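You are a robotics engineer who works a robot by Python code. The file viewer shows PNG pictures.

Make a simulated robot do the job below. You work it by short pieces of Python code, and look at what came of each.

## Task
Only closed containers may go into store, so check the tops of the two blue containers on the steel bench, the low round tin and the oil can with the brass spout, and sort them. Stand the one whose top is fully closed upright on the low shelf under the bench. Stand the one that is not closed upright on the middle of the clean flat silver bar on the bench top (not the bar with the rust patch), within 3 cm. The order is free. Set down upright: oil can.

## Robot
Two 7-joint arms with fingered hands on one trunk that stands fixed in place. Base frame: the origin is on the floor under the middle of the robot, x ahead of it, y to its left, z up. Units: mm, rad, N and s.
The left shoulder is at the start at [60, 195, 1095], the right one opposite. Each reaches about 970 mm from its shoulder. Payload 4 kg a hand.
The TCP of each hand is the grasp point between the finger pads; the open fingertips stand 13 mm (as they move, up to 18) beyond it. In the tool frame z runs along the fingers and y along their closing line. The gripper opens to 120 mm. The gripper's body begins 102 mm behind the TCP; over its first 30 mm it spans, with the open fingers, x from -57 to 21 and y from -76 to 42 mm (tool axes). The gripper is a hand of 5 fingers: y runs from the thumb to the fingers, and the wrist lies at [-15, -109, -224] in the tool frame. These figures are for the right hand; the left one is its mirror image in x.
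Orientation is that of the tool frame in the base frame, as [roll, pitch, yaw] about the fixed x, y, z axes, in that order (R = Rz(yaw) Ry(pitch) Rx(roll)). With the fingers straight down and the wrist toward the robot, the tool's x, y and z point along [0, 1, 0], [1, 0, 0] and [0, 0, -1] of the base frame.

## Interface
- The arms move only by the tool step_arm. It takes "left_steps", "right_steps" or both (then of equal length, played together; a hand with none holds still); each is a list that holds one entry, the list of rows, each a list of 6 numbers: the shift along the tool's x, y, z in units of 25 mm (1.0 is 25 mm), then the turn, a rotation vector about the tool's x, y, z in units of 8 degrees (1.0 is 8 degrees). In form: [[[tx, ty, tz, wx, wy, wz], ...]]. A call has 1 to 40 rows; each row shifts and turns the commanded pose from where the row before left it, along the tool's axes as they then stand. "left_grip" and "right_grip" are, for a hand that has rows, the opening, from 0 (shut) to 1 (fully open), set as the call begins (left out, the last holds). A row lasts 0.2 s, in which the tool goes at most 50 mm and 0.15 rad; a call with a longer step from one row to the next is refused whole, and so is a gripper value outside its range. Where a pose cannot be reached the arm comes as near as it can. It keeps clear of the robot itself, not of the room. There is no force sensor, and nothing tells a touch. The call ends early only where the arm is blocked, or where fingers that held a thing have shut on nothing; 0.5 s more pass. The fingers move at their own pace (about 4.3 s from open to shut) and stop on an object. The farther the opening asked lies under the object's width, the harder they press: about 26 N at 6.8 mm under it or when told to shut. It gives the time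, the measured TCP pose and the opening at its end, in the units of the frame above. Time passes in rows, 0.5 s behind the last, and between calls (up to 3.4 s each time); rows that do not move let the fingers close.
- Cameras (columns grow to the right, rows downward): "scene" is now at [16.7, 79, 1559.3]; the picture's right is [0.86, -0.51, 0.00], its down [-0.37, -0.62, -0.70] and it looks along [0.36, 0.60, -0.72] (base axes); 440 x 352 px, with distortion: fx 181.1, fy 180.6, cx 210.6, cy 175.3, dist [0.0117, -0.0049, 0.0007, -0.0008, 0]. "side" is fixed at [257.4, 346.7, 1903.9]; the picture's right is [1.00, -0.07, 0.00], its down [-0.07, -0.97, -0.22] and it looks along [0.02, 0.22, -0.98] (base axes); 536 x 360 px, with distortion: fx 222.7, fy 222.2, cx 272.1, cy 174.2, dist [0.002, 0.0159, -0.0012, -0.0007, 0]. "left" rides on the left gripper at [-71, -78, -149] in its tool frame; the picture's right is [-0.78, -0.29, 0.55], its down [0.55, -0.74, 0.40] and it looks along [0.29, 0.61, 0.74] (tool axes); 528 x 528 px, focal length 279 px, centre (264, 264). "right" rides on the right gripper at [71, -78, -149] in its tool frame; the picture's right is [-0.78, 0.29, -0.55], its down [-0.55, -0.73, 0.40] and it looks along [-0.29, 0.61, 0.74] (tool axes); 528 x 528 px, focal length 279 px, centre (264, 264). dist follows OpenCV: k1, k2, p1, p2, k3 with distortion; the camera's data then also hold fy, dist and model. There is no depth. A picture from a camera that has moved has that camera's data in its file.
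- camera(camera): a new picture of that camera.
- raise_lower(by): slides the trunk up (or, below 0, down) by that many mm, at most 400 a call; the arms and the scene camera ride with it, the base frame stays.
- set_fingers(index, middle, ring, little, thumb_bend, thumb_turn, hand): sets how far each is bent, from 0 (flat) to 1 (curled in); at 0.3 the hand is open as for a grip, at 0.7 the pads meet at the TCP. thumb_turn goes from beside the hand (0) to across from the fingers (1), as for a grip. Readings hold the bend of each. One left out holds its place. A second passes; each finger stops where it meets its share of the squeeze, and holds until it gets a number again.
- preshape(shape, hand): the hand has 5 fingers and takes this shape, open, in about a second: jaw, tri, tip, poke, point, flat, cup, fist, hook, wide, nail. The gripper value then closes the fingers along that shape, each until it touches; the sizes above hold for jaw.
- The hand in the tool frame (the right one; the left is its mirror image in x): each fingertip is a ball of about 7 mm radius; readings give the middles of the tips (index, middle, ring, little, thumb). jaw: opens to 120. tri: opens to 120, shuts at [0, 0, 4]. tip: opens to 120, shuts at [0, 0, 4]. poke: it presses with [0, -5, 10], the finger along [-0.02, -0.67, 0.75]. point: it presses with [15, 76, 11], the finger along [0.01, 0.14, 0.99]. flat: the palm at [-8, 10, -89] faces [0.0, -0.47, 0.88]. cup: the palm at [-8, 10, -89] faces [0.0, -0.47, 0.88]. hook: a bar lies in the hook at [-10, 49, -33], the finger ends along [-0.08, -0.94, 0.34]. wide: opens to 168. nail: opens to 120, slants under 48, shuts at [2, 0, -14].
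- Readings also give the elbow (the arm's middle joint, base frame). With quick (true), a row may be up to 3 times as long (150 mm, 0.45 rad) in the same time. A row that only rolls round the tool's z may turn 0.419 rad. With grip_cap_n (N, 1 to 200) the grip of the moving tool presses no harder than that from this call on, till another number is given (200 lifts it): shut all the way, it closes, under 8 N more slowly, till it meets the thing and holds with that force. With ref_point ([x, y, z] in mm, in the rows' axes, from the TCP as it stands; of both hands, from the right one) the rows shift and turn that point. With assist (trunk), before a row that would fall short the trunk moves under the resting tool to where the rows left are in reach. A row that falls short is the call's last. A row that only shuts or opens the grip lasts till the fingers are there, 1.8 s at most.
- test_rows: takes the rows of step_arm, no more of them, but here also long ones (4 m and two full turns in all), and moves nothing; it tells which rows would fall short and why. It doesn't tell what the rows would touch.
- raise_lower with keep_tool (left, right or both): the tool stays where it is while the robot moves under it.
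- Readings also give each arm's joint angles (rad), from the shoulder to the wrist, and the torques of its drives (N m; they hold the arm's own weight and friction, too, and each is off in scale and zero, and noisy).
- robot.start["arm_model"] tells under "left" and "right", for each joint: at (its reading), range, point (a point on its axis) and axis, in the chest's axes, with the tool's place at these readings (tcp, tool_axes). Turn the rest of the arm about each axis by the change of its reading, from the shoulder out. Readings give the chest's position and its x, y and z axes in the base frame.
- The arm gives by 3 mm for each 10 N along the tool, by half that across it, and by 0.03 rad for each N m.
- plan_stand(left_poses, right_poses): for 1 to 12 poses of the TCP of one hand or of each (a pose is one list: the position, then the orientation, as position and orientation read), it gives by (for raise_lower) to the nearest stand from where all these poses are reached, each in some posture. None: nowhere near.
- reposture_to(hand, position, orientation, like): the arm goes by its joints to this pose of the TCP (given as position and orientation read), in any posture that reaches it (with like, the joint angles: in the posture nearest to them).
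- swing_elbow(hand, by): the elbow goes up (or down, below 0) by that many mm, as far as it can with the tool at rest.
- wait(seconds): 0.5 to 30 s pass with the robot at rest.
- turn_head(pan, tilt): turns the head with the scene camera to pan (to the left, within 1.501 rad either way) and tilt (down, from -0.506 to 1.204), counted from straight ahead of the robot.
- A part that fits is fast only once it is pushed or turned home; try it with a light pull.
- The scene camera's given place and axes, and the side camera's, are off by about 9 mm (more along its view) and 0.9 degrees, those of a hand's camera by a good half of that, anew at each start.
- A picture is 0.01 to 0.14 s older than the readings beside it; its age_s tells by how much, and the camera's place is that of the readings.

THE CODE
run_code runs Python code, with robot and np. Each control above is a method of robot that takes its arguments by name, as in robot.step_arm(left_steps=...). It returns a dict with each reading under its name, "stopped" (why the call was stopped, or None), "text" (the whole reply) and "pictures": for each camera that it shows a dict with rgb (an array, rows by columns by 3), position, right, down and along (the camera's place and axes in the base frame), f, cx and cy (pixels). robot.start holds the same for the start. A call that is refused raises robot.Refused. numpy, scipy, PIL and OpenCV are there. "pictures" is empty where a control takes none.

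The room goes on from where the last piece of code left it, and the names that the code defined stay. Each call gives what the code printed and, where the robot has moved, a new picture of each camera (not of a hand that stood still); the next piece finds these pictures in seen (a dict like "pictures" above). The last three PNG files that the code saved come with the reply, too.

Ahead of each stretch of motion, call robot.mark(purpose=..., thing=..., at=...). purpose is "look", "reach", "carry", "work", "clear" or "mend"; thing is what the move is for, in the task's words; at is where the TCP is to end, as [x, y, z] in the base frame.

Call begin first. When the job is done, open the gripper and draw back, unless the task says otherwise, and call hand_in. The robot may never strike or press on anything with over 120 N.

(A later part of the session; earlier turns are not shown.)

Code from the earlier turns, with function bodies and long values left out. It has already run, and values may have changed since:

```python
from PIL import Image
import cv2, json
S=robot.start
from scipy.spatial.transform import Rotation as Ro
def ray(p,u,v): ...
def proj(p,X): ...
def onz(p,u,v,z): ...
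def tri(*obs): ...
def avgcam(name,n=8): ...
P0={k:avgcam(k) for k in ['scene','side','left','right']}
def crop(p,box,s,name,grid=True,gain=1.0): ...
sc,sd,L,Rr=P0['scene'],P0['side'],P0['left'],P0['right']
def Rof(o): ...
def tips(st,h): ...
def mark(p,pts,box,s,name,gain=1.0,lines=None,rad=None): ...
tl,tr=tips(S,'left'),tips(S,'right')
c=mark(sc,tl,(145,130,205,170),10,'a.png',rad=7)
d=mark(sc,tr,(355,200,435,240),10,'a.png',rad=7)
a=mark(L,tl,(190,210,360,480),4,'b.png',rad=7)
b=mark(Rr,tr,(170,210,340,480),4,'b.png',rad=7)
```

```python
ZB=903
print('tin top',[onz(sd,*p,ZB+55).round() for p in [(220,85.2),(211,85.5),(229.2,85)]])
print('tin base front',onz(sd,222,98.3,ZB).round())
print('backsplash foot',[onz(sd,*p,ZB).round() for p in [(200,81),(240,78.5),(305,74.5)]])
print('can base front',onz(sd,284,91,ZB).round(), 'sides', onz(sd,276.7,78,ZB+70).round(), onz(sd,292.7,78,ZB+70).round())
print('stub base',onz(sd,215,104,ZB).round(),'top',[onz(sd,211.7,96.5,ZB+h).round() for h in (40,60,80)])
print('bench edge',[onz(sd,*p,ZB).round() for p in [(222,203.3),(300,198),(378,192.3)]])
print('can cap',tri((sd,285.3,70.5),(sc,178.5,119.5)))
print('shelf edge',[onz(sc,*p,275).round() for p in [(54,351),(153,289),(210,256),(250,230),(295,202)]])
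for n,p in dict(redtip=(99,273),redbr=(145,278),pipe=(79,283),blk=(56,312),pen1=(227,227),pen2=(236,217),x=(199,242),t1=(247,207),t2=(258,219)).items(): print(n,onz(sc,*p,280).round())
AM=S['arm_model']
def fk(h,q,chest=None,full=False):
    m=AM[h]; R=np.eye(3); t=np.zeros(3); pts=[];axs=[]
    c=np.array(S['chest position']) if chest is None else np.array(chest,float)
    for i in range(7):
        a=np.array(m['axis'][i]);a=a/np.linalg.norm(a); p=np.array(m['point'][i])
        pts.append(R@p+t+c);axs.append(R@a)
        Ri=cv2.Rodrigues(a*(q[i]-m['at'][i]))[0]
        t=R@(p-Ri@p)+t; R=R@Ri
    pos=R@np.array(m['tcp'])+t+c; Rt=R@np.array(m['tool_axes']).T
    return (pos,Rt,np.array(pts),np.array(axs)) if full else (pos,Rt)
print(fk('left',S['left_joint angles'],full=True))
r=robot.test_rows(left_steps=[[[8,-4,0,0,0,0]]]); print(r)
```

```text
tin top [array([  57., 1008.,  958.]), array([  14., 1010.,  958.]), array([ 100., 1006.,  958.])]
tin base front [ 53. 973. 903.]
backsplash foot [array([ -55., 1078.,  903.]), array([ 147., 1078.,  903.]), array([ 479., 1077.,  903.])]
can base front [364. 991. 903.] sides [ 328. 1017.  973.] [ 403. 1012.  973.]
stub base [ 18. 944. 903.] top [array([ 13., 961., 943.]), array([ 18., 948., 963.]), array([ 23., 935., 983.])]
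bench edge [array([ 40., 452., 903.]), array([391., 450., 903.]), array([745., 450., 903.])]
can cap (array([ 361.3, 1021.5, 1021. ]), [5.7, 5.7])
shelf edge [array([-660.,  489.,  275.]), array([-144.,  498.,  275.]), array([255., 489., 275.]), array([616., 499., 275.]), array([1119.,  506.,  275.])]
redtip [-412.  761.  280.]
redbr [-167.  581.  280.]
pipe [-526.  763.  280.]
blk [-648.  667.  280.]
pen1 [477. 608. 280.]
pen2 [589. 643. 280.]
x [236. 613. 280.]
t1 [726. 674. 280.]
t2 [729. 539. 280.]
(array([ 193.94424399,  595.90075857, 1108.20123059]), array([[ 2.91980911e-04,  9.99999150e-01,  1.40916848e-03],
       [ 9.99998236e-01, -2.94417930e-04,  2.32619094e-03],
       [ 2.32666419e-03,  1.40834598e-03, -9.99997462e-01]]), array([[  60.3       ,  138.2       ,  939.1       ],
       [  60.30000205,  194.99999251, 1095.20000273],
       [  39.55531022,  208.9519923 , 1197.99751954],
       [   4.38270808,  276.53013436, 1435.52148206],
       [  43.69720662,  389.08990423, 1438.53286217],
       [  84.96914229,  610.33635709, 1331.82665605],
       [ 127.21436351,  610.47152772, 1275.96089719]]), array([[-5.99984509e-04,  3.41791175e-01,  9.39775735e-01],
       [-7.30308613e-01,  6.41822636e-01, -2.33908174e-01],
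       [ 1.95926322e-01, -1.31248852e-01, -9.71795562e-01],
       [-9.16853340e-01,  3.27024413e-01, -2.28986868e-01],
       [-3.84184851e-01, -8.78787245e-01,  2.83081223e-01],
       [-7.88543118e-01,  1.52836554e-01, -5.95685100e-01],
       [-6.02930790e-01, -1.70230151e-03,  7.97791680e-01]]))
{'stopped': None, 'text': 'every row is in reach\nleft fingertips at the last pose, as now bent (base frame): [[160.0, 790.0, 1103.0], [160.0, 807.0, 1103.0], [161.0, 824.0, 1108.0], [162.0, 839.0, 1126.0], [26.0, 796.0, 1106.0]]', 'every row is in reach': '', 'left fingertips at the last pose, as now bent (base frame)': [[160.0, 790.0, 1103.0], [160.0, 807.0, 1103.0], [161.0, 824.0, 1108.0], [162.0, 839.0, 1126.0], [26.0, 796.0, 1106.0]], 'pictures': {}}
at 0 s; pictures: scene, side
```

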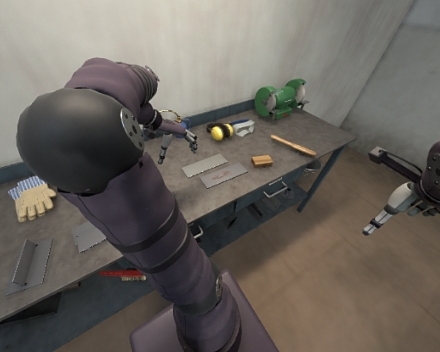

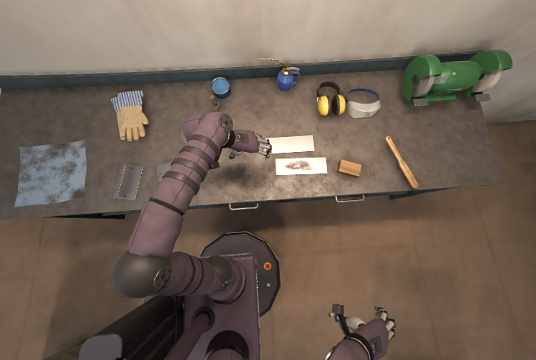

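```python
from scipy.spatial.transform import Slerp, RotationSpline
from scipy.interpolate import CubicSpline, PchipInterpolator
def Rg(yaw,tilt,pitch=0):
    # yaw: heading of tool y (deg from +x); tilt about tool y (little finger lower); pitch about tool x (fingers side up)
    a=np.radians(yaw); y=np.array([np.cos(a),np.sin(a),0]); z=np.array([0,0,-1.]); x=np.cross(y,z)
    return np.array([x,y,z]).T@Ro.from_euler('y',-tilt,degrees=True).as_matrix()@Ro.from_euler('x',-pitch,degrees=True).as_matrix()
print(Rg(145,65).round(2))
def ik(h,q,pos,R,chest=None,it=40):
    q=np.array(q,float); rg=np.array(AM[h]['range'])
    for i in range(it):
        p,Rt,pts,axs=fk(h,q,chest,True)
        e=np.r_[(pos-p)/300,Ro.from_matrix(R@Rt.T).as_rotvec()]
        if np.linalg.norm(e)<1e-4: break
        J=np.vstack([np.cross(axs,p-pts).T/300,axs.T])
        dq=J.T@np.linalg.solve(J@J.T+1e-3*np.eye(6),e)
        q=np.clip(q+dq*min(1,0.3/np.abs(dq).max()),rg[:,0],rg[:,1])
    return q,np.linalg.norm(e)
def path(wps,vmax=30,wmax=0.11,ease=True):
    P=np.array([w[0] for w in wps],float); Rs=Ro.from_matrix([w[1] for w in wps])
    d=[max(np.linalg.norm(P[i+1]-P[i])/vmax,(Rs[i].inv()*Rs[i+1]).magnitude()/wmax,1e-3) for i in range(len(P)-1)]
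    T=np.r_[0,np.cumsum(d)]
    fp=PchipInterpolator(T,P); fr=Slerp(T,Rs)
    n=int(np.ceil(T[-1]))+(2 if ease else 0)
    w=np.ones(n)
    if ease:
        for i,f in enumerate([0.35,0.7]):
            if i<n: w[i]=min(w[i],f); w[-1-i]=min(w[-1-i],f)
    s=np.minimum(np.cumsum(w)/w.sum()*T[-1],T[-1])
    return [(fp(t),fr(t).as_matrix()) for t in s]
def rows(p0,R0,poses):
    out=[]
    for p,R in poses:
        out.append([float(v) for v in np.r_[R0.T@(p-p0)/25,np.degrees(Ro.from_matrix(R0.T@R).as_rotvec())/8]]); p0,R0=p,R
    return out
CP=np.array([-71,-78,-149.])
R0=Rof(S['left_orientation']);p0=np.array(S['left_position'])
CP=R0.T@(L['position']-p0); CA=R0.T@np.array([L['right'],L['down'],L['along']]).T
def handcam(p,R):
    A=R@CA; return dict(position=p+R@CP,right=A[:,0],down=A[:,1],along=A[:,2],f=279.3,cx=264,cy=264)
def sim(q,poses,chest=None,every=3):
    for i,(p,R) in enumerate(poses):
        q,e=ik('left',q,p,R,chest)
        if i%every==0 or i==len(poses)-1:
            pts=fk('left',q,chest,True)[2]
            print(i,p.round(),q.round(2),round(e,3),'elb',pts[3].round(),'wr',pts[5].round())
    return q
np.set_printoptions(suppress=True,linewidth=200)
for via in [(np.array([230,850,1060.]),Rg(120,40)),(np.array([230,860,1060.]),Rg(135,45)),(np.array([200,860,1060.]),Rg(100,35)),(np.array([200,880,1050.]),Rg(140,40))]:
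    hc=handcam(*via); print(hc['position'].round(),proj(hc,[[57,1012,955],[365,1025,1020],[365,1025,905],[260,1025,1080]]).round().tolist())
via=(np.array([230,860,1060.]),Rg(125,42))
q=sim(S['left_joint angles'],path([(p0,R0),via]))
print('can');sim(q,path([via,(np.array([365,1025,955.]),Rg(145,65))]))
print('tin');sim(q,path([via,(np.array([57,1012,935.]),Rg(160,25))]))
```

```text
[[-0.24 -0.82  0.52]
 [-0.35  0.57  0.74]
 [-0.91  0.   -0.42]]
[ 232.  760. 1220.] [[164.0, 230.0], [417.0, 237.0], [377.0, 296.0], [339.0, 171.0]]
[ 246.  764. 1216.] [[197.0, 223.0], [449.0, 291.0], [393.0, 343.0], [379.0, 203.0]]
[ 185.  777. 1223.] [[138.0, 268.0], [390.0, 200.0], [363.0, 263.0], [309.0, 158.0]]
[ 233.  797. 1210.] [[225.0, 233.0], [522.0, 321.0], [445.0, 371.0], [433.0, 215.0]]
0 [ 194.  601. 1105.] [ 0.82 -0.28 -0.38  1.8   0.45  1.08 -1.41] 0.0 elb [   7.  280. 1435.] wr [  82.  614. 1327.]
3 [ 199.  634. 1099.] [ 0.85 -0.22 -0.46  1.77  0.6   0.99 -1.32] 0.0 elb [  18.  294. 1433.] wr [  64.  626. 1309.]
6 [ 204.  672. 1093.] [ 0.87 -0.17 -0.51  1.75  0.76  0.86 -1.21] 0.0 elb [  29.  307. 1430.] wr [  53.  633. 1287.]
9 [ 209.  709. 1086.] [ 0.89 -0.12 -0.53  1.75  0.91  0.7  -1.07] 0.0 elb [  38.  319. 1427.] wr [  54.  637. 1267.]
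12 [ 214.  747. 1080.] [ 0.91 -0.08 -0.53  1.75  1.02  0.52 -0.9 ] 0.0 elb [  48.  330. 1423.] wr [  66.  639. 1248.]
15 [ 220.  784. 1073.] [ 0.91 -0.03 -0.49  1.74  1.04  0.31 -0.62] 0.0 elb [  60.  342. 1418.] wr [  89.  645. 1233.]
18 [ 225.  822. 1067.] [ 0.33  0.05 -0.96  1.8   0.38  0.02  0.37] 0.0 elb [  86.  354. 1411.] wr [ 121.  657. 1222.]
21 [ 229.  856. 1061.] [ 0.18  0.32 -1.25  1.68  0.59  0.09  0.63] 0.0 elb [ 174.  361. 1387.] wr [ 156.  676. 1217.]
22 [ 230.  860. 1060.] [ 0.18  0.36 -1.27  1.66  0.61  0.11  0.68] 0.0 elb [ 186.  362. 1381.] wr [ 161.  679. 1216.]
can
0 [ 236.  867. 1055.] [ 0.22  0.38 -1.23  1.64  0.63  0.09  0.69] 0.0 elb [ 192.  368. 1375.] wr [ 167.  683. 1209.]
3 [ 281.  922. 1020.] [ 0.42  0.63 -1.09  1.46  0.79 -0.01  0.85] 0.0 elb [ 248.  402. 1313.] wr [ 221.  717. 1149.]
6 [331. 983. 982.] [ 0.49  1.12 -1.38  1.14  1.04  0.1   1.27] 0.0 elb [ 325.  418. 1172.] wr [ 286.  759. 1082.]
9 [ 365. 1025.  955.] [ 0.66  1.51 -1.83  0.81  1.04  0.29  1.97] 0.0 elb [ 314.  436. 1042.] wr [ 334.  791. 1036.]
tin
0 [ 223.  866. 1055.] [ 0.22  0.39 -1.26  1.64  0.62  0.12  0.69] 0.0 elb [ 194.  367. 1375.] wr [ 159.  684. 1214.]
3 [ 172.  911. 1018.] [ 0.45  0.63 -1.26  1.45  0.66  0.28  0.88] 0.0 elb [ 239.  410. 1313.] wr [ 149.  734. 1192.]
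6 [115. 961. 977.] [ 0.7   0.88 -1.29  1.17  0.65  0.51  1.16] 0.0 elb [ 249.  464. 1227.] wr [ 137.  798. 1164.]
9 [  64. 1006.  940.] [ 0.99  1.08 -1.29  0.76  0.57  0.77  1.45] 0.0 elb [ 203.  515. 1147.] wr [ 124.  864. 1135.]
10 [  57. 1012.  935.] [ 1.04  1.1  -1.28  0.68  0.56  0.82  1.49] 0.0 elb [ 191.  522. 1136.] wr [ 122.  873. 1131.]
at 0 s; pictures: none, as the robot has not moved
```

```python
pre=(np.array([70,975,1030.]),Rg(158,25))
PP=path([(p0,R0),pre])
for i,(p,R) in enumerate(PP):
    hc=handcam(p,R); print(i,p.round(),hc['position'].round(),proj(hc,[[57,1012,955],[365,1025,1020],[365,1025,905],[260,1025,1080]]).round().tolist())
sim(S['left_joint angles'],PP)
print(robot.test_rows(left_steps=[rows(p0,R0,PP)])['text'])
```

```text
0 [ 192.  601. 1105.] [ 115.  529. 1255.] [[91.0, 614.0], [70.0, 361.0], [130.0, 370.0], [9.0, 431.0]]
1 [ 189.  612. 1103.] [ 114.  534. 1252.] [[91.0, 579.0], [81.0, 338.0], [138.0, 351.0], [20.0, 400.0]]
2 [ 184.  626. 1100.] [ 114.  542. 1248.] [[92.0, 534.0], [97.0, 308.0], [150.0, 326.0], [37.0, 361.0]]
3 [ 179.  641. 1097.] [ 115.  550. 1244.] [[96.0, 495.0], [114.0, 282.0], [164.0, 304.0], [55.0, 327.0]]
4 [ 175.  655. 1094.] [ 117.  559. 1240.] [[102.0, 461.0], [132.0, 258.0], [178.0, 284.0], [73.0, 297.0]]
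5 [ 170.  670. 1091.] [ 119.  569. 1236.] [[109.0, 430.0], [151.0, 236.0], [194.0, 267.0], [92.0, 269.0]]
6 [ 165.  684. 1088.] [ 122.  579. 1232.] [[118.0, 403.0], [171.0, 216.0], [211.0, 251.0], [111.0, 245.0]]
7 [ 160.  699. 1085.] [ 125.  590. 1229.] [[128.0, 379.0], [192.0, 199.0], [229.0, 237.0], [132.0, 223.0]]
8 [ 156.  713. 1083.] [ 128.  602. 1226.] [[138.0, 357.0], [214.0, 183.0], [248.0, 225.0], [153.0, 203.0]]
9 [ 151.  728. 1080.] [ 132.  615. 1223.] [[149.0, 339.0], [238.0, 169.0], [269.0, 215.0], [174.0, 185.0]]
10 [ 146.  742. 1077.] [ 136.  628. 1220.] [[161.0, 322.0], [263.0, 156.0], [291.0, 206.0], [197.0, 169.0]]
11 [ 141.  757. 1074.] [ 139.  643. 1218.] [[173.0, 308.0], [290.0, 146.0], [314.0, 200.0], [221.0, 155.0]]
12 [ 137.  771. 1071.] [ 143.  658. 1215.] [[186.0, 296.0], [319.0, 137.0], [339.0, 196.0], [247.0, 142.0]]
13 [ 132.  786. 1068.] [ 147.  674. 1213.] [[199.0, 285.0], [351.0, 131.0], [365.0, 195.0], [274.0, 132.0]]
14 [ 127.  800. 1065.] [ 150.  691. 1211.] [[211.0, 277.0], [386.0, 127.0], [394.0, 196.0], [303.0, 123.0]]
15 [ 122.  815. 1062.] [ 153.  709. 1209.] [[224.0, 271.0], [425.0, 125.0], [424.0, 201.0], [335.0, 116.0]]
16 [ 118.  829. 1059.] [ 156.  728. 1208.] [[237.0, 266.0], [469.0, 128.0], [456.0, 210.0], [369.0, 112.0]]
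17 [ 113.  844. 1056.] [ 158.  748. 1206.] [[250.0, 264.0], [518.0, 136.0], [491.0, 223.0], [407.0, 111.0]]
18 [ 108.  858. 1053.] [ 159.  768. 1205.] [[262.0, 263.0], [575.0, 149.0], [528.0, 243.0], [449.0, 115.0]]
19 [ 103.  873. 1051.] [ 160.  788. 1204.] [[273.0, 264.0], [640.0, 172.0], [568.0, 269.0], [496.0, 123.0]]
20 [  99.  887. 1048.] [ 160.  810. 1202.] [[283.0, 268.0], [718.0, 207.0], [609.0, 304.0], [550.0, 139.0]]
21 [  94.  902. 1045.] [ 159.  832. 1201.] [[292.0, 273.0], [812.0, 260.0], [652.0, 350.0], [611.0, 165.0]]
22 [  89.  916. 1042.] [ 158.  854. 1200.] [[300.0, 280.0], [928.0, 341.0], [694.0, 408.0], [683.0, 205.0]]
23 [  84.  931. 1039.] [ 156.  876. 1199.] [[305.0, 290.0], [1074.0, 465.0], [734.0, 481.0], [767.0, 267.0]]
24 [  80.  945. 1036.] [ 152.  899. 1198.] [[308.0, 300.0], [1264.0, 660.0], [768.0, 570.0], [866.0, 362.0]]
25 [  75.  960. 1033.] [ 148.  922. 1197.] [[308.0, 312.0], [1519.0, 978.0], [791.0, 675.0], [984.0, 510.0]]
26 [  72.  970. 1031.] [ 145.  938. 1196.] [[306.0, 320.0], [1753.0, 1326.0], [797.0, 757.0], [1078.0, 662.0]]
27 [  70.  975. 1030.] [ 143.  946. 1196.] [[304.0, 325.0], [1893.0, 1558.0], [796.0, 800.0], [1129.0, 759.0]]
0 [ 192.  601. 1105.] [ 0.82 -0.28 -0.38  1.8   0.45  1.08 -1.41] 0.0 elb [   7.  279. 1435.] wr [  81.  613. 1328.]
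3 [ 179.  641. 1097.] [ 0.87 -0.24 -0.44  1.79  0.54  0.95 -1.32] 0.0 elb [  15.  288. 1434.] wr [  55.  622. 1313.]
6 [ 165.  684. 1088.] [ 0.92 -0.19 -0.48  1.77  0.64  0.8  -1.18] 0.0 elb [  25.  299. 1432.] wr [  38.  629. 1296.]
9 [ 151.  728. 1080.] [ 0.96 -0.14 -0.49  1.76  0.71  0.62 -1.  ] 0.0 elb [  36.  313. 1429.] wr [  33.  637. 1279.]
12 [ 137.  771. 1071.] [ 1.02 -0.08 -0.45  1.74  0.68  0.43 -0.71] 0.0 elb [  50.  329. 1423.] wr [  38.  649. 1265.]
15 [ 122.  815. 1062.] [ 1.07 -0.01 -0.36  1.75  0.31  0.21 -0.07] 0.0 elb [  64.  349. 1414.] wr [  52.  669. 1252.]
18 [ 108.  858. 1053.] [ 0.56  0.13 -0.93  1.82 -0.6   0.06  1.16] 0.0 elb [ 101.  371. 1400.] wr [  73.  699. 1242.]
21 [  94.  902. 1045.] [ 0.63  0.33 -0.95  1.63 -0.44  0.21  1.38] 0.0 elb [ 152.  405. 1366.] wr [  96.  740. 1234.]
24 [  80.  945. 1036.] [ 0.79  0.51 -0.87  1.35 -0.31  0.46  1.59] 0.0 elb [ 177.  445. 1318.] wr [ 118.  792. 1229.]
27 [  70.  975. 1030.] [ 0.93  0.65 -0.79  1.07 -0.24  0.7   1.72] 0.0 elb [ 178.  477. 1275.] wr [ 130.  834. 1226.]
every row is in reach
left fingertips at the last pose, as now bent (base frame): [[10.0, 1007.0, 1031.0], [4.0, 993.0, 1024.0], [-3.0, 977.0, 1021.0], [-12.0, 958.0, 1031.0], [132.0, 951.0, 1031.0]]
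at 0 s; pictures: scene, side
```

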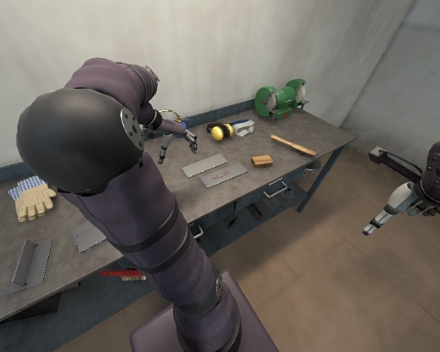

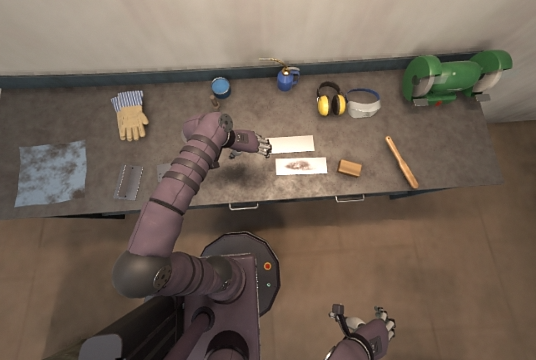

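```python
cmd=[p0.copy(),R0.copy()]
ST=S
def show(r):
    for k in ['stopped','time','left_position','left_orientation','left_opening','left_bend','left_fingertips','left_joint angles','left_joint torques','left_elbow','chest position','trunk travel left (down, up)']:
        if k in r: print(k,r[k])
def run(poses,**kw):
    global ST
    r=robot.step_arm(left_steps=[rows(cmd[0],cmd[1],poses)],**kw)
    cmd[0],cmd[1]=poses[-1][0].copy(),poses[-1][1].copy()
    ST=r; show(r)
    print('err',(np.array(r['left_position'])-cmd[0]).round(1),np.degrees(Ro.from_matrix(Rof(r['left_orientation'])@cmd[1].T).as_rotvec()).round(2))
    return r
robot.mark(purpose='reach',thing='low round tin',at=[57,1012,935])
r=run(path([tuple(cmd),PP[14]]))
P1={k:avgcam(k,6) for k in ['scene','side','left']}; S1=r
crop(P1['left'],(264,60,528,324),4,'a.png')
crop(P1['scene'],(0,0,440,352),3,'b.png',gain=1.5)
```

```text
stopped None
time 3.9
left_position [126.4, 800.0, 1067.6]
left_orientation [2.952, 0.24, 3.014]
left_opening 119.7
left_bend [0.3, 0.3, 0.3, 0.3, 0.3, 0.97]
left_fingertips [[-5.6, 66.7, 5.2], [10.4, 66.5, 5.5], [28.4, 68.0, -0.5], [43.3, 68.3, -18.0], [0.4, -66.6, 2.3]]
left_joint angles [1.037, -0.044, -0.407, 1.745, 0.492, 0.278, -0.351]
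left_joint torques [-1.28, -14.47, 1.01, -9.71, -0.64, -0.94, 0.17]
left_elbow [57.8, 340.6, 1419.5]
chest position [1.0, 2.0, 1094.7]
trunk travel left (down, up) [-517.0, 73.0]
err [-0.8 -0.2  2.5] [ 0.33 -0.05  0.12]
at 4 s; pictures: scene, left, side, a.png, b.png
```

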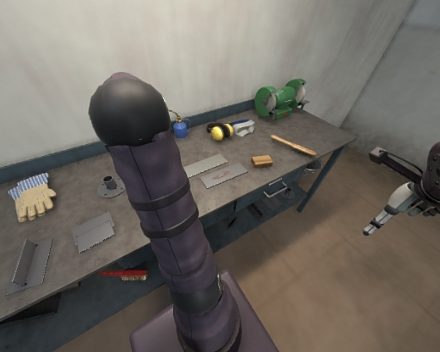

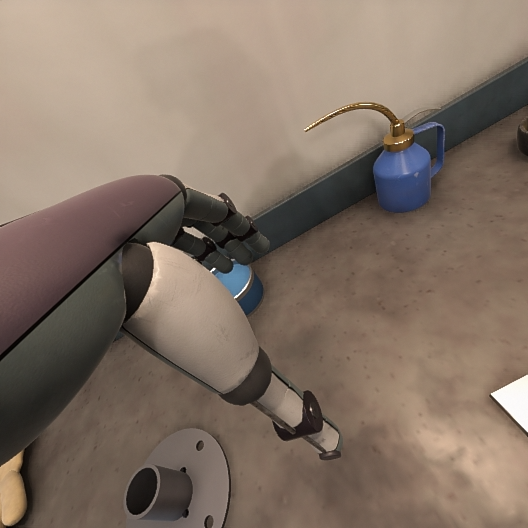

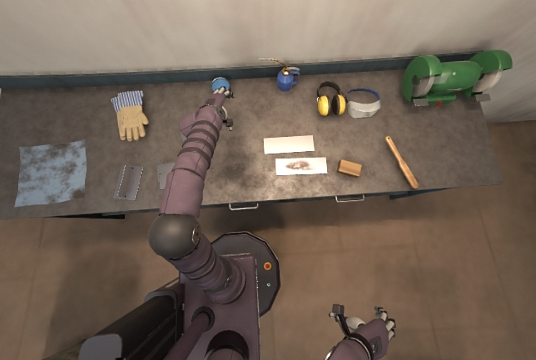

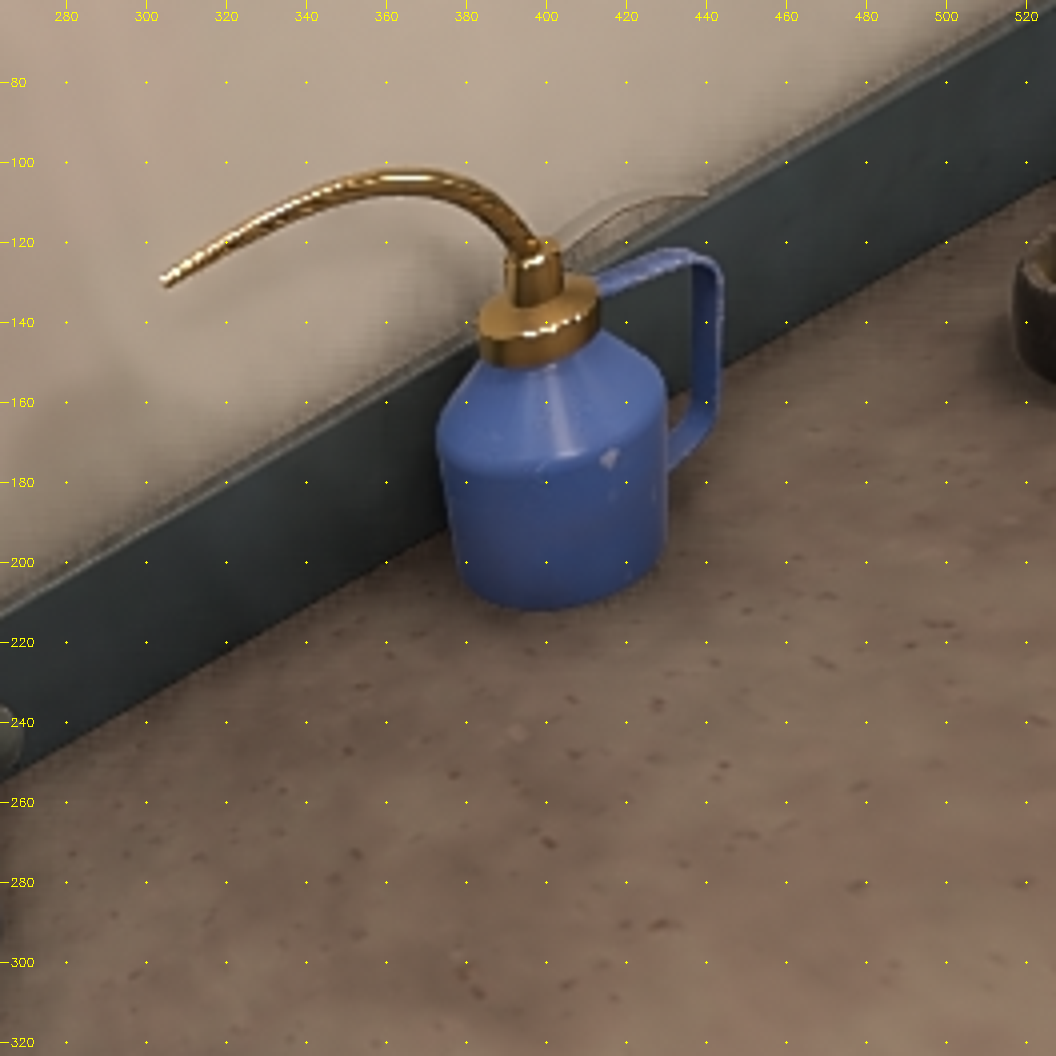

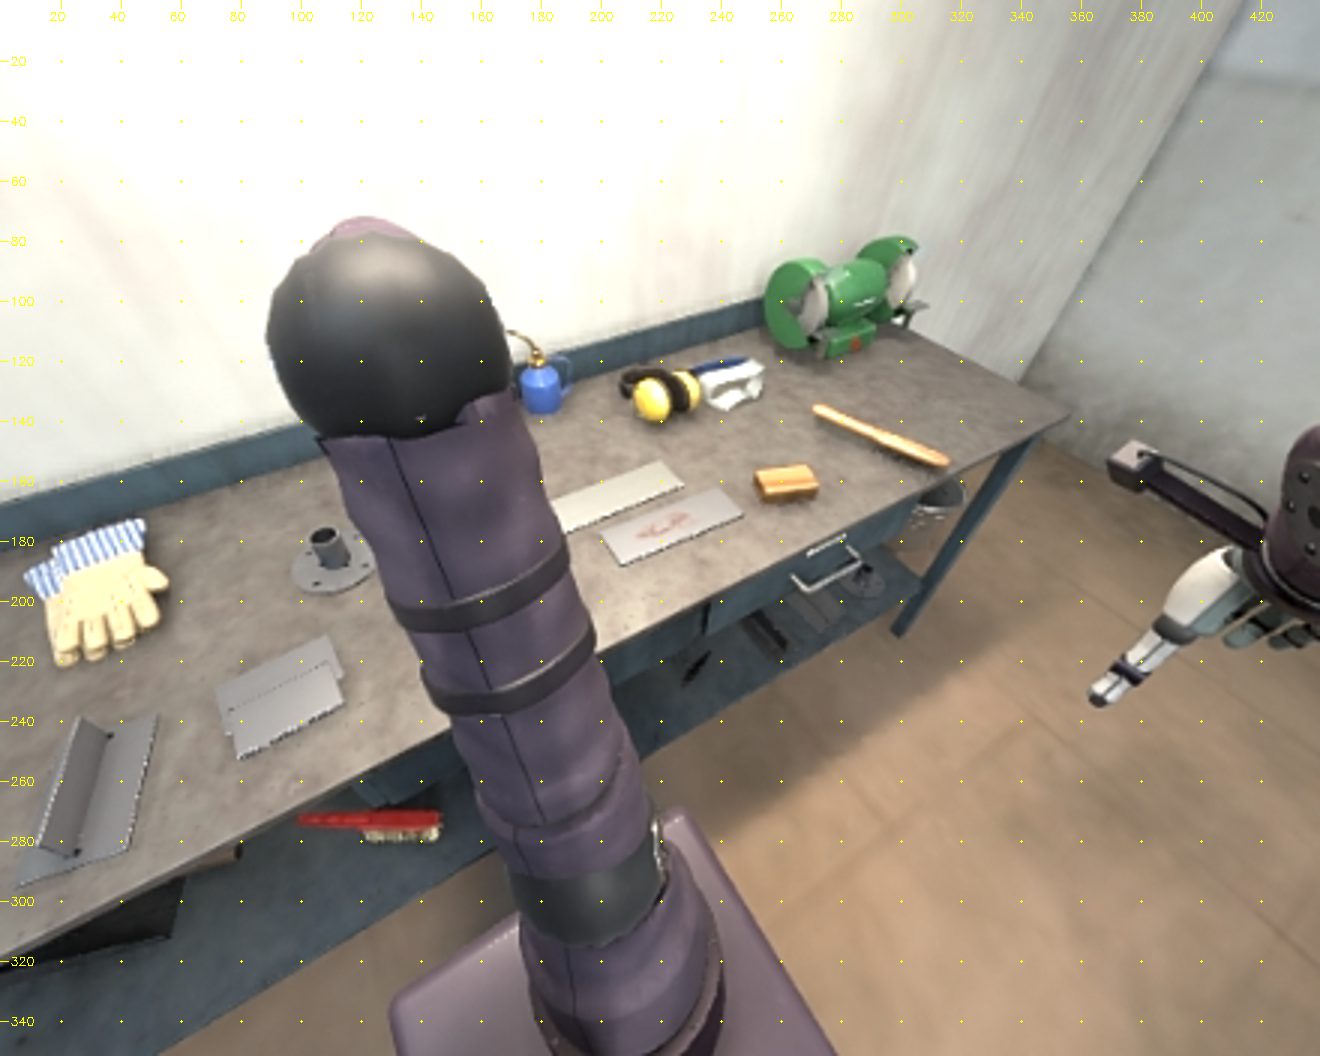

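```python
r=run(path([tuple(cmd),PP[23]]))
P2={k:avgcam(k,6) for k in ['scene','side','left']}; S2=r
crop(P2['left'],(230,220,390,380),7,'a.png',grid=False)
crop(P1['left'],(190,230,290,330),8,'b.png')
```

```text
stopped None
time 7.9
left_position [83.1, 932.2, 1040.6]
left_orientation [3.066, 0.409, -2.301]
left_opening 119.7
left_bend [0.3, 0.3, 0.3, 0.3, 0.3, 0.97]
left_fingertips [[-5.6, 66.7, 5.2], [10.4, 66.5, 5.5], [28.4, 68.0, -0.5], [43.3, 68.3, -18.0], [0.4, -66.6, 2.3]]
left_joint angles [0.744, 0.421, -0.862, 1.477, -0.457, 0.365, 1.6]
left_joint torques [-3.35, -17.47, -3.93, -9.06, -1.07, -0.56, 0.12]
left_elbow [163.8, 424.9, 1339.8]
chest position [1.8, 2.6, 1095.1]
trunk travel left (down, up) [-517.0, 73.0]
err [-1.4  1.5  1.7] [0.01 0.22 0.02]
at 8 s; pictures: scene, left, side, a.png, b.png
```

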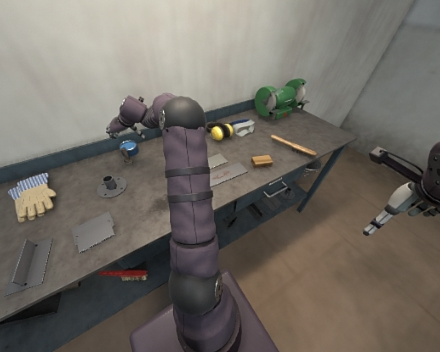

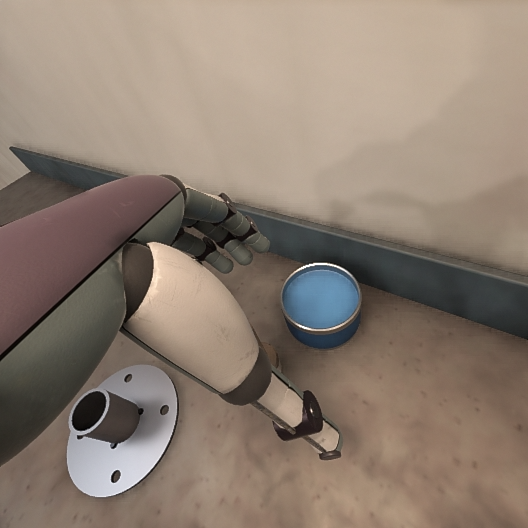

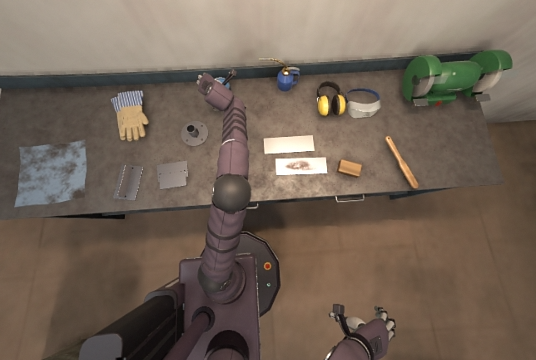

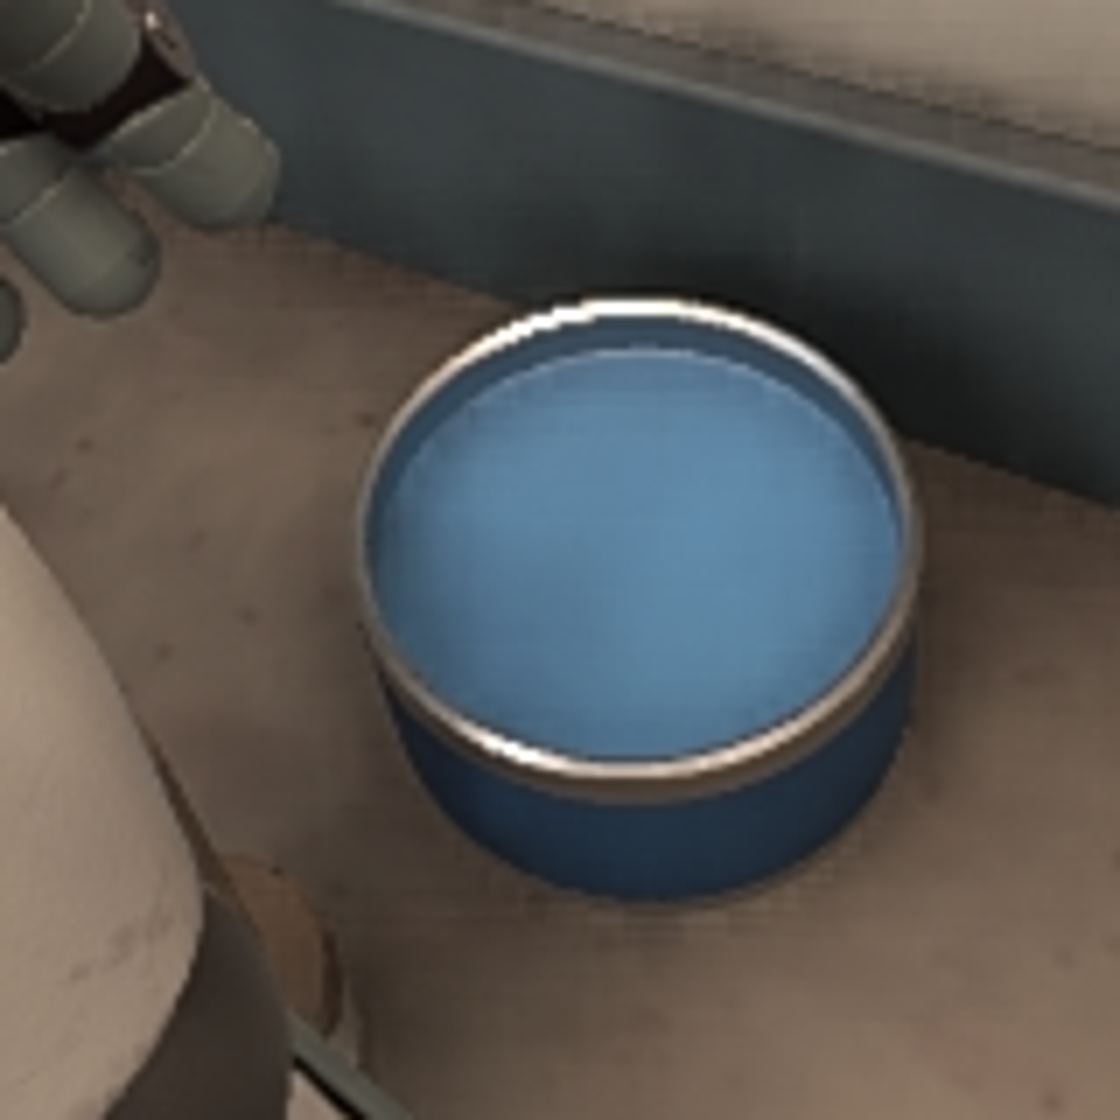

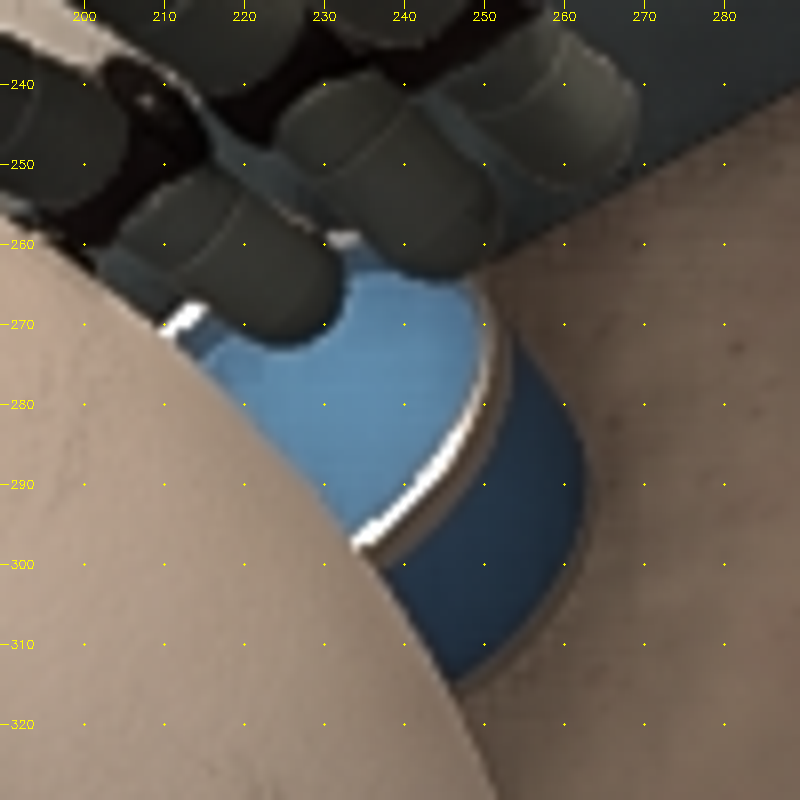

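```python
P2['left']=avgcam('left',30)
a=P2['left']['rgb'][255:355,272:372]
g=a.mean(2)
g=np.clip((g-95)/(145-95),0,1)*255
Image.fromarray(g.astype(np.uint8)).resize((1000,1000),Image.BICUBIC).save('a.png')
crop(P2['left'],(250,250,380,380),8,'b.png',gain=1.4)
for v in range(260,352,2): print(v,P2['left']['rgb'][v,320:325].mean(0).round())
crop(P2['scene'],(90,110,170,200),10,'c.png',gain=1.3)
```

```text
260 [35. 36. 35.]
262 [80. 79. 72.]
264 [248. 249. 243.]
266 [54. 68. 79.]
268 [56. 73. 89.]
270 [120. 140. 160.]
272 [ 88. 117. 144.]
274 [ 87. 119. 146.]
276 [ 93. 127. 155.]
278 [ 94. 130. 159.]
280 [ 93. 130. 159.]
282 [ 95. 133. 163.]
284 [ 95. 134. 163.]
286 [ 95. 134. 164.]
288 [ 95. 135. 164.]
290 [ 95. 135. 164.]
292 [ 94. 134. 163.]
294 [ 96. 136. 165.]
296 [ 94. 134. 164.]
298 [ 94. 134. 164.]
300 [ 94. 134. 163.]
302 [ 93. 133. 162.]
304 [ 93. 133. 162.]
306 [ 92. 132. 162.]
308 [ 92. 132. 161.]
310 [ 91. 131. 159.]
312 [ 91. 130. 159.]
314 [ 90. 129. 157.]
316 [ 89. 128. 156.]
318 [ 87. 125. 153.]
320 [ 86. 123. 151.]
322 [ 83. 119. 146.]
324 [ 79. 114. 142.]
326 [ 80. 113. 139.]
328 [73. 80. 88.]
330 [194. 178. 165.]
332 [73. 61. 51.]
334 [67. 65. 65.]
336 [36. 50. 64.]
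338 [35. 50. 66.]
340 [35. 50. 66.]
342 [34. 49. 64.]
344 [33. 47. 61.]
346 [31. 43. 56.]
348 [41. 43. 48.]
350 [69. 59. 51.]
at 8 s; pictures: a.png, b.png, c.png
```

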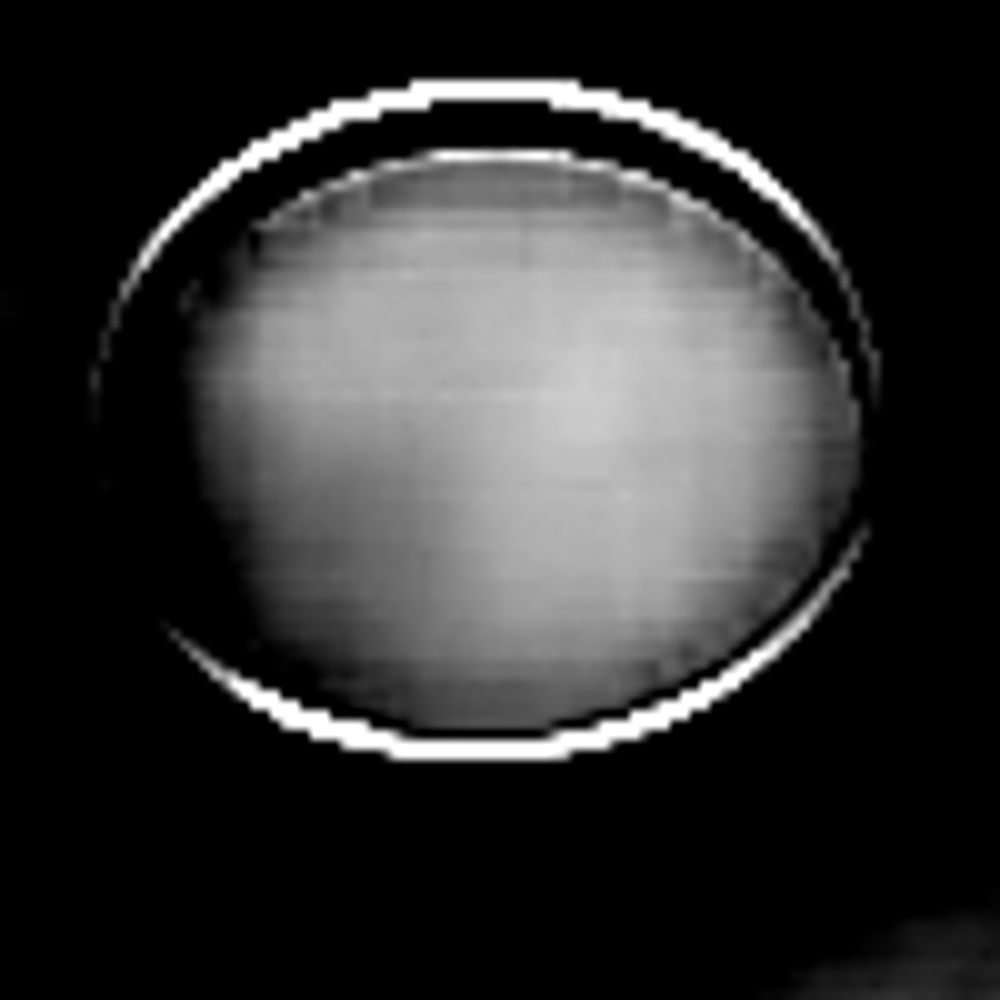

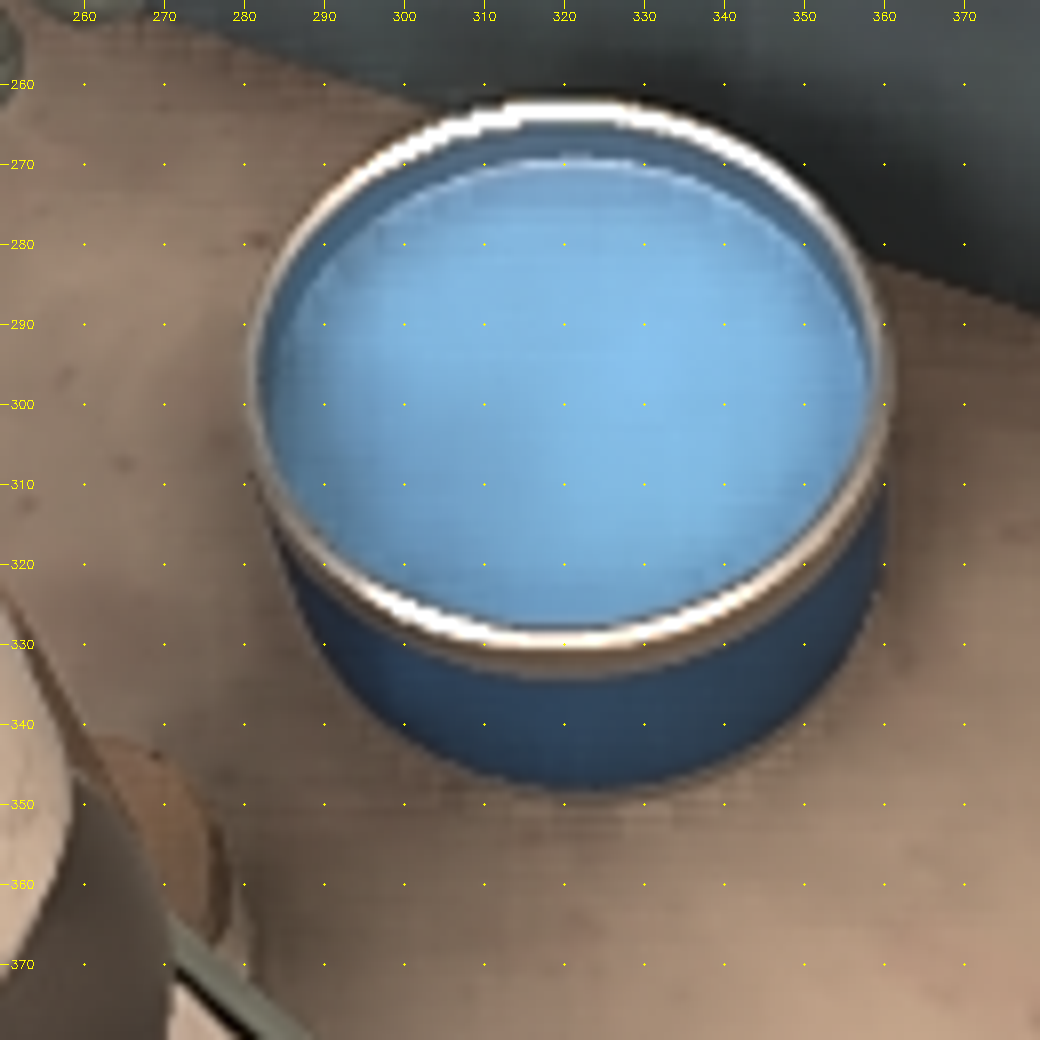

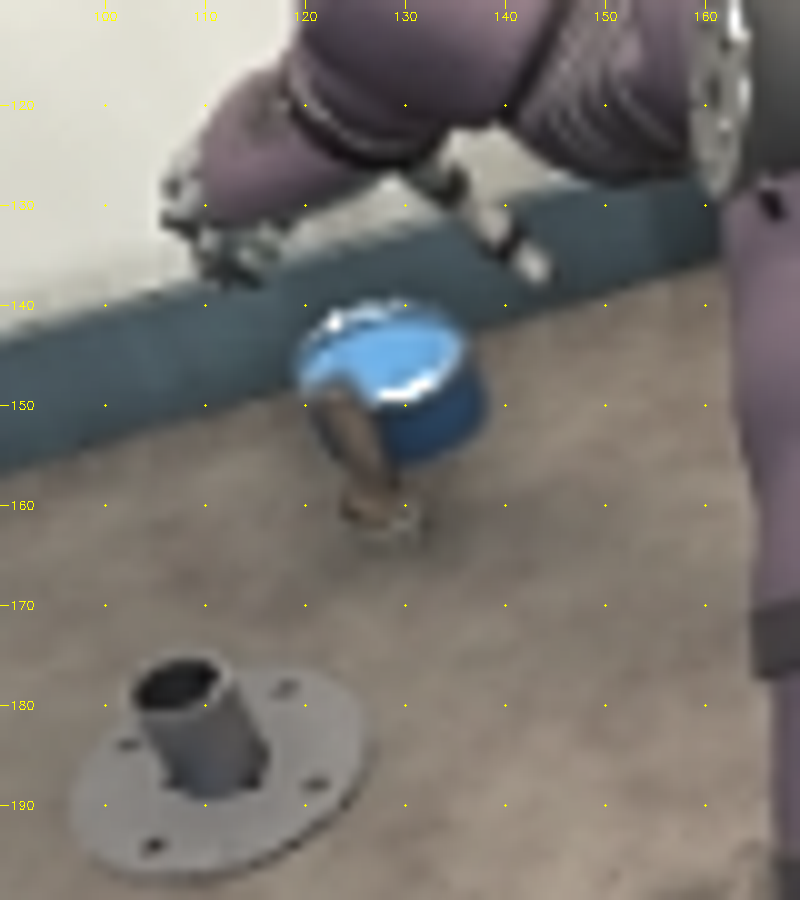

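```python
def tile(items,name,gain=1.0):
    ims=[]
    for p,box,s in items:
        crop(p,box,s,'/tmp/t.png',gain=gain); ims.append(np.array(Image.open('/tmp/t.png')))
    H=max(i.shape[0] for i in ims)
    Image.fromarray(np.hstack([np.pad(i,((0,H-i.shape[0]),(0,6),(0,0))) for i in ims])).save(name)
tile([(P1['left'],(115,420,240,528),6),(P2['left'],(60,355,185,505),6)],'a.png')
tile([(P2['side'],(175,115,215,150),14),(P2['side'],(258,128,332,180),12)],'b.png')
tile([(P1['left'],(470,365,528,445),8),(P1['scene'],(165,105,200,145),14),(P2['side'],(190,65,245,110),10)],'c.png')
```

```text
at 8 s; pictures: b.png, t.png, c.png
```

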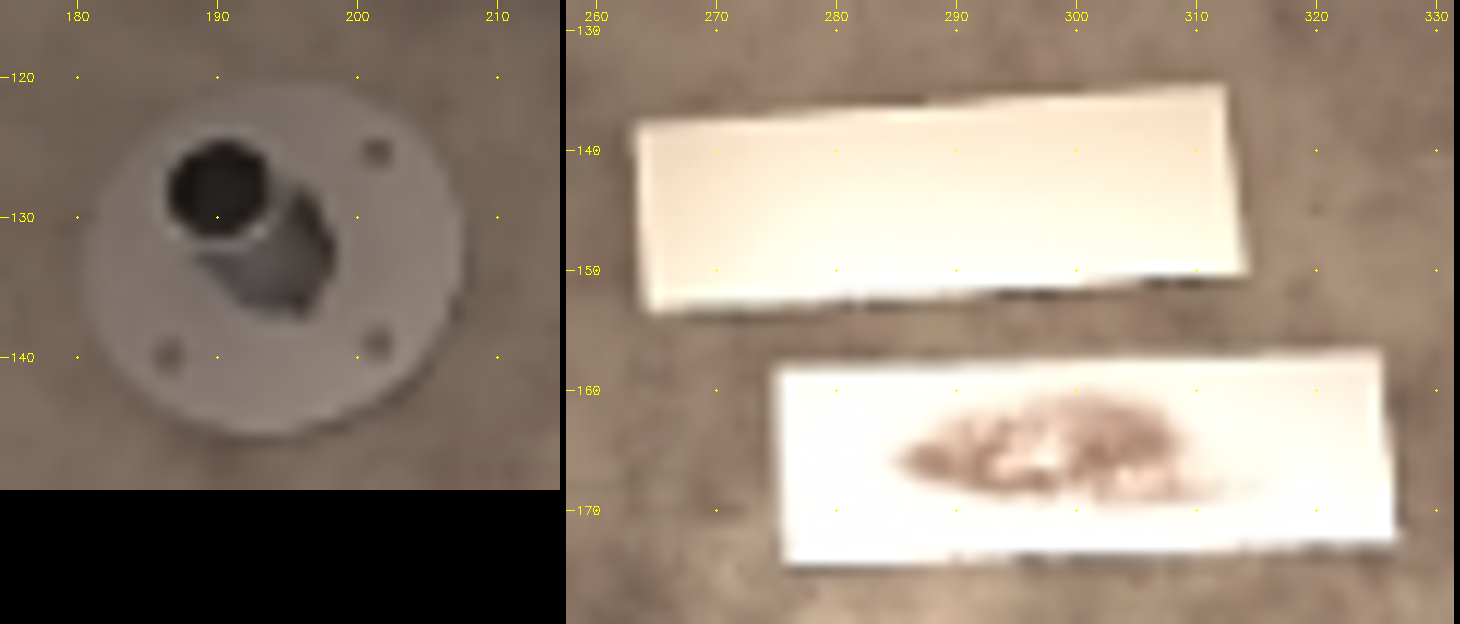

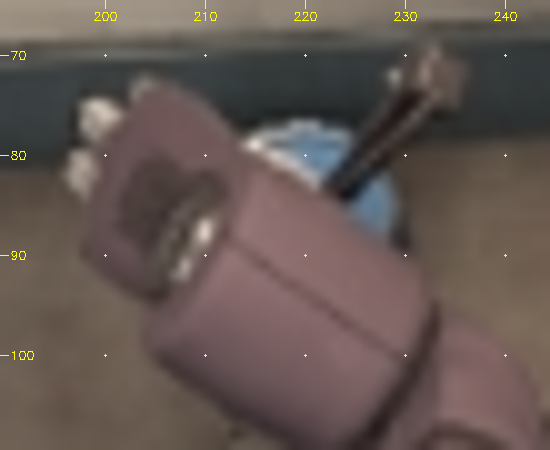

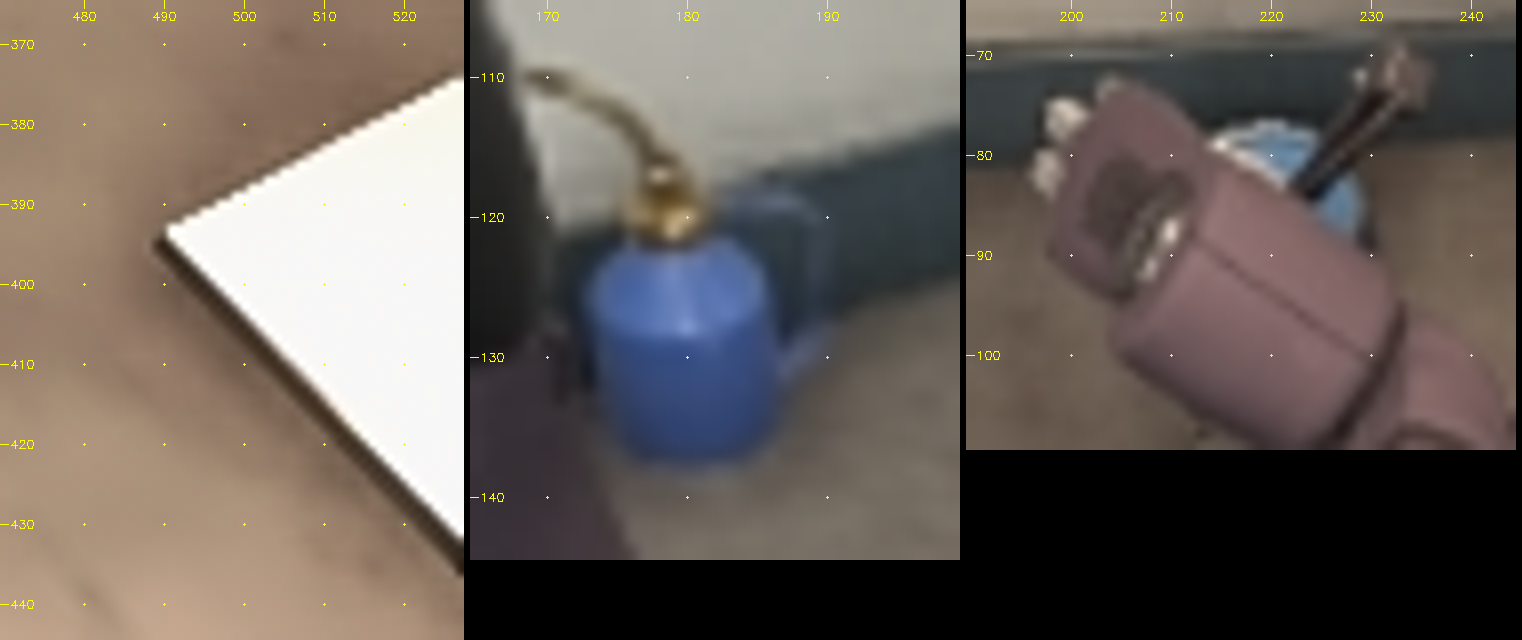

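```python
def tile(items,name,gain=1.0):
    ims=[]
    for p,box,s in items:
        crop(p,box,s,name,gain=gain); ims.append(np.array(Image.open(name)))
    H=max(i.shape[0] for i in ims)
    Image.fromarray(np.hstack([np.pad(i,((0,H-i.shape[0]),(0,6),(0,0))) for i in ims])).save(name)
tile([(P1['left'],(115,420,240,528),6),(P2['left'],(60,355,185,505),6)],'a.png')
tile([(P0['scene'],(175,145,255,195),14)],'b.png')
```

```text
at 8 s; pictures: a.png, b.png
```

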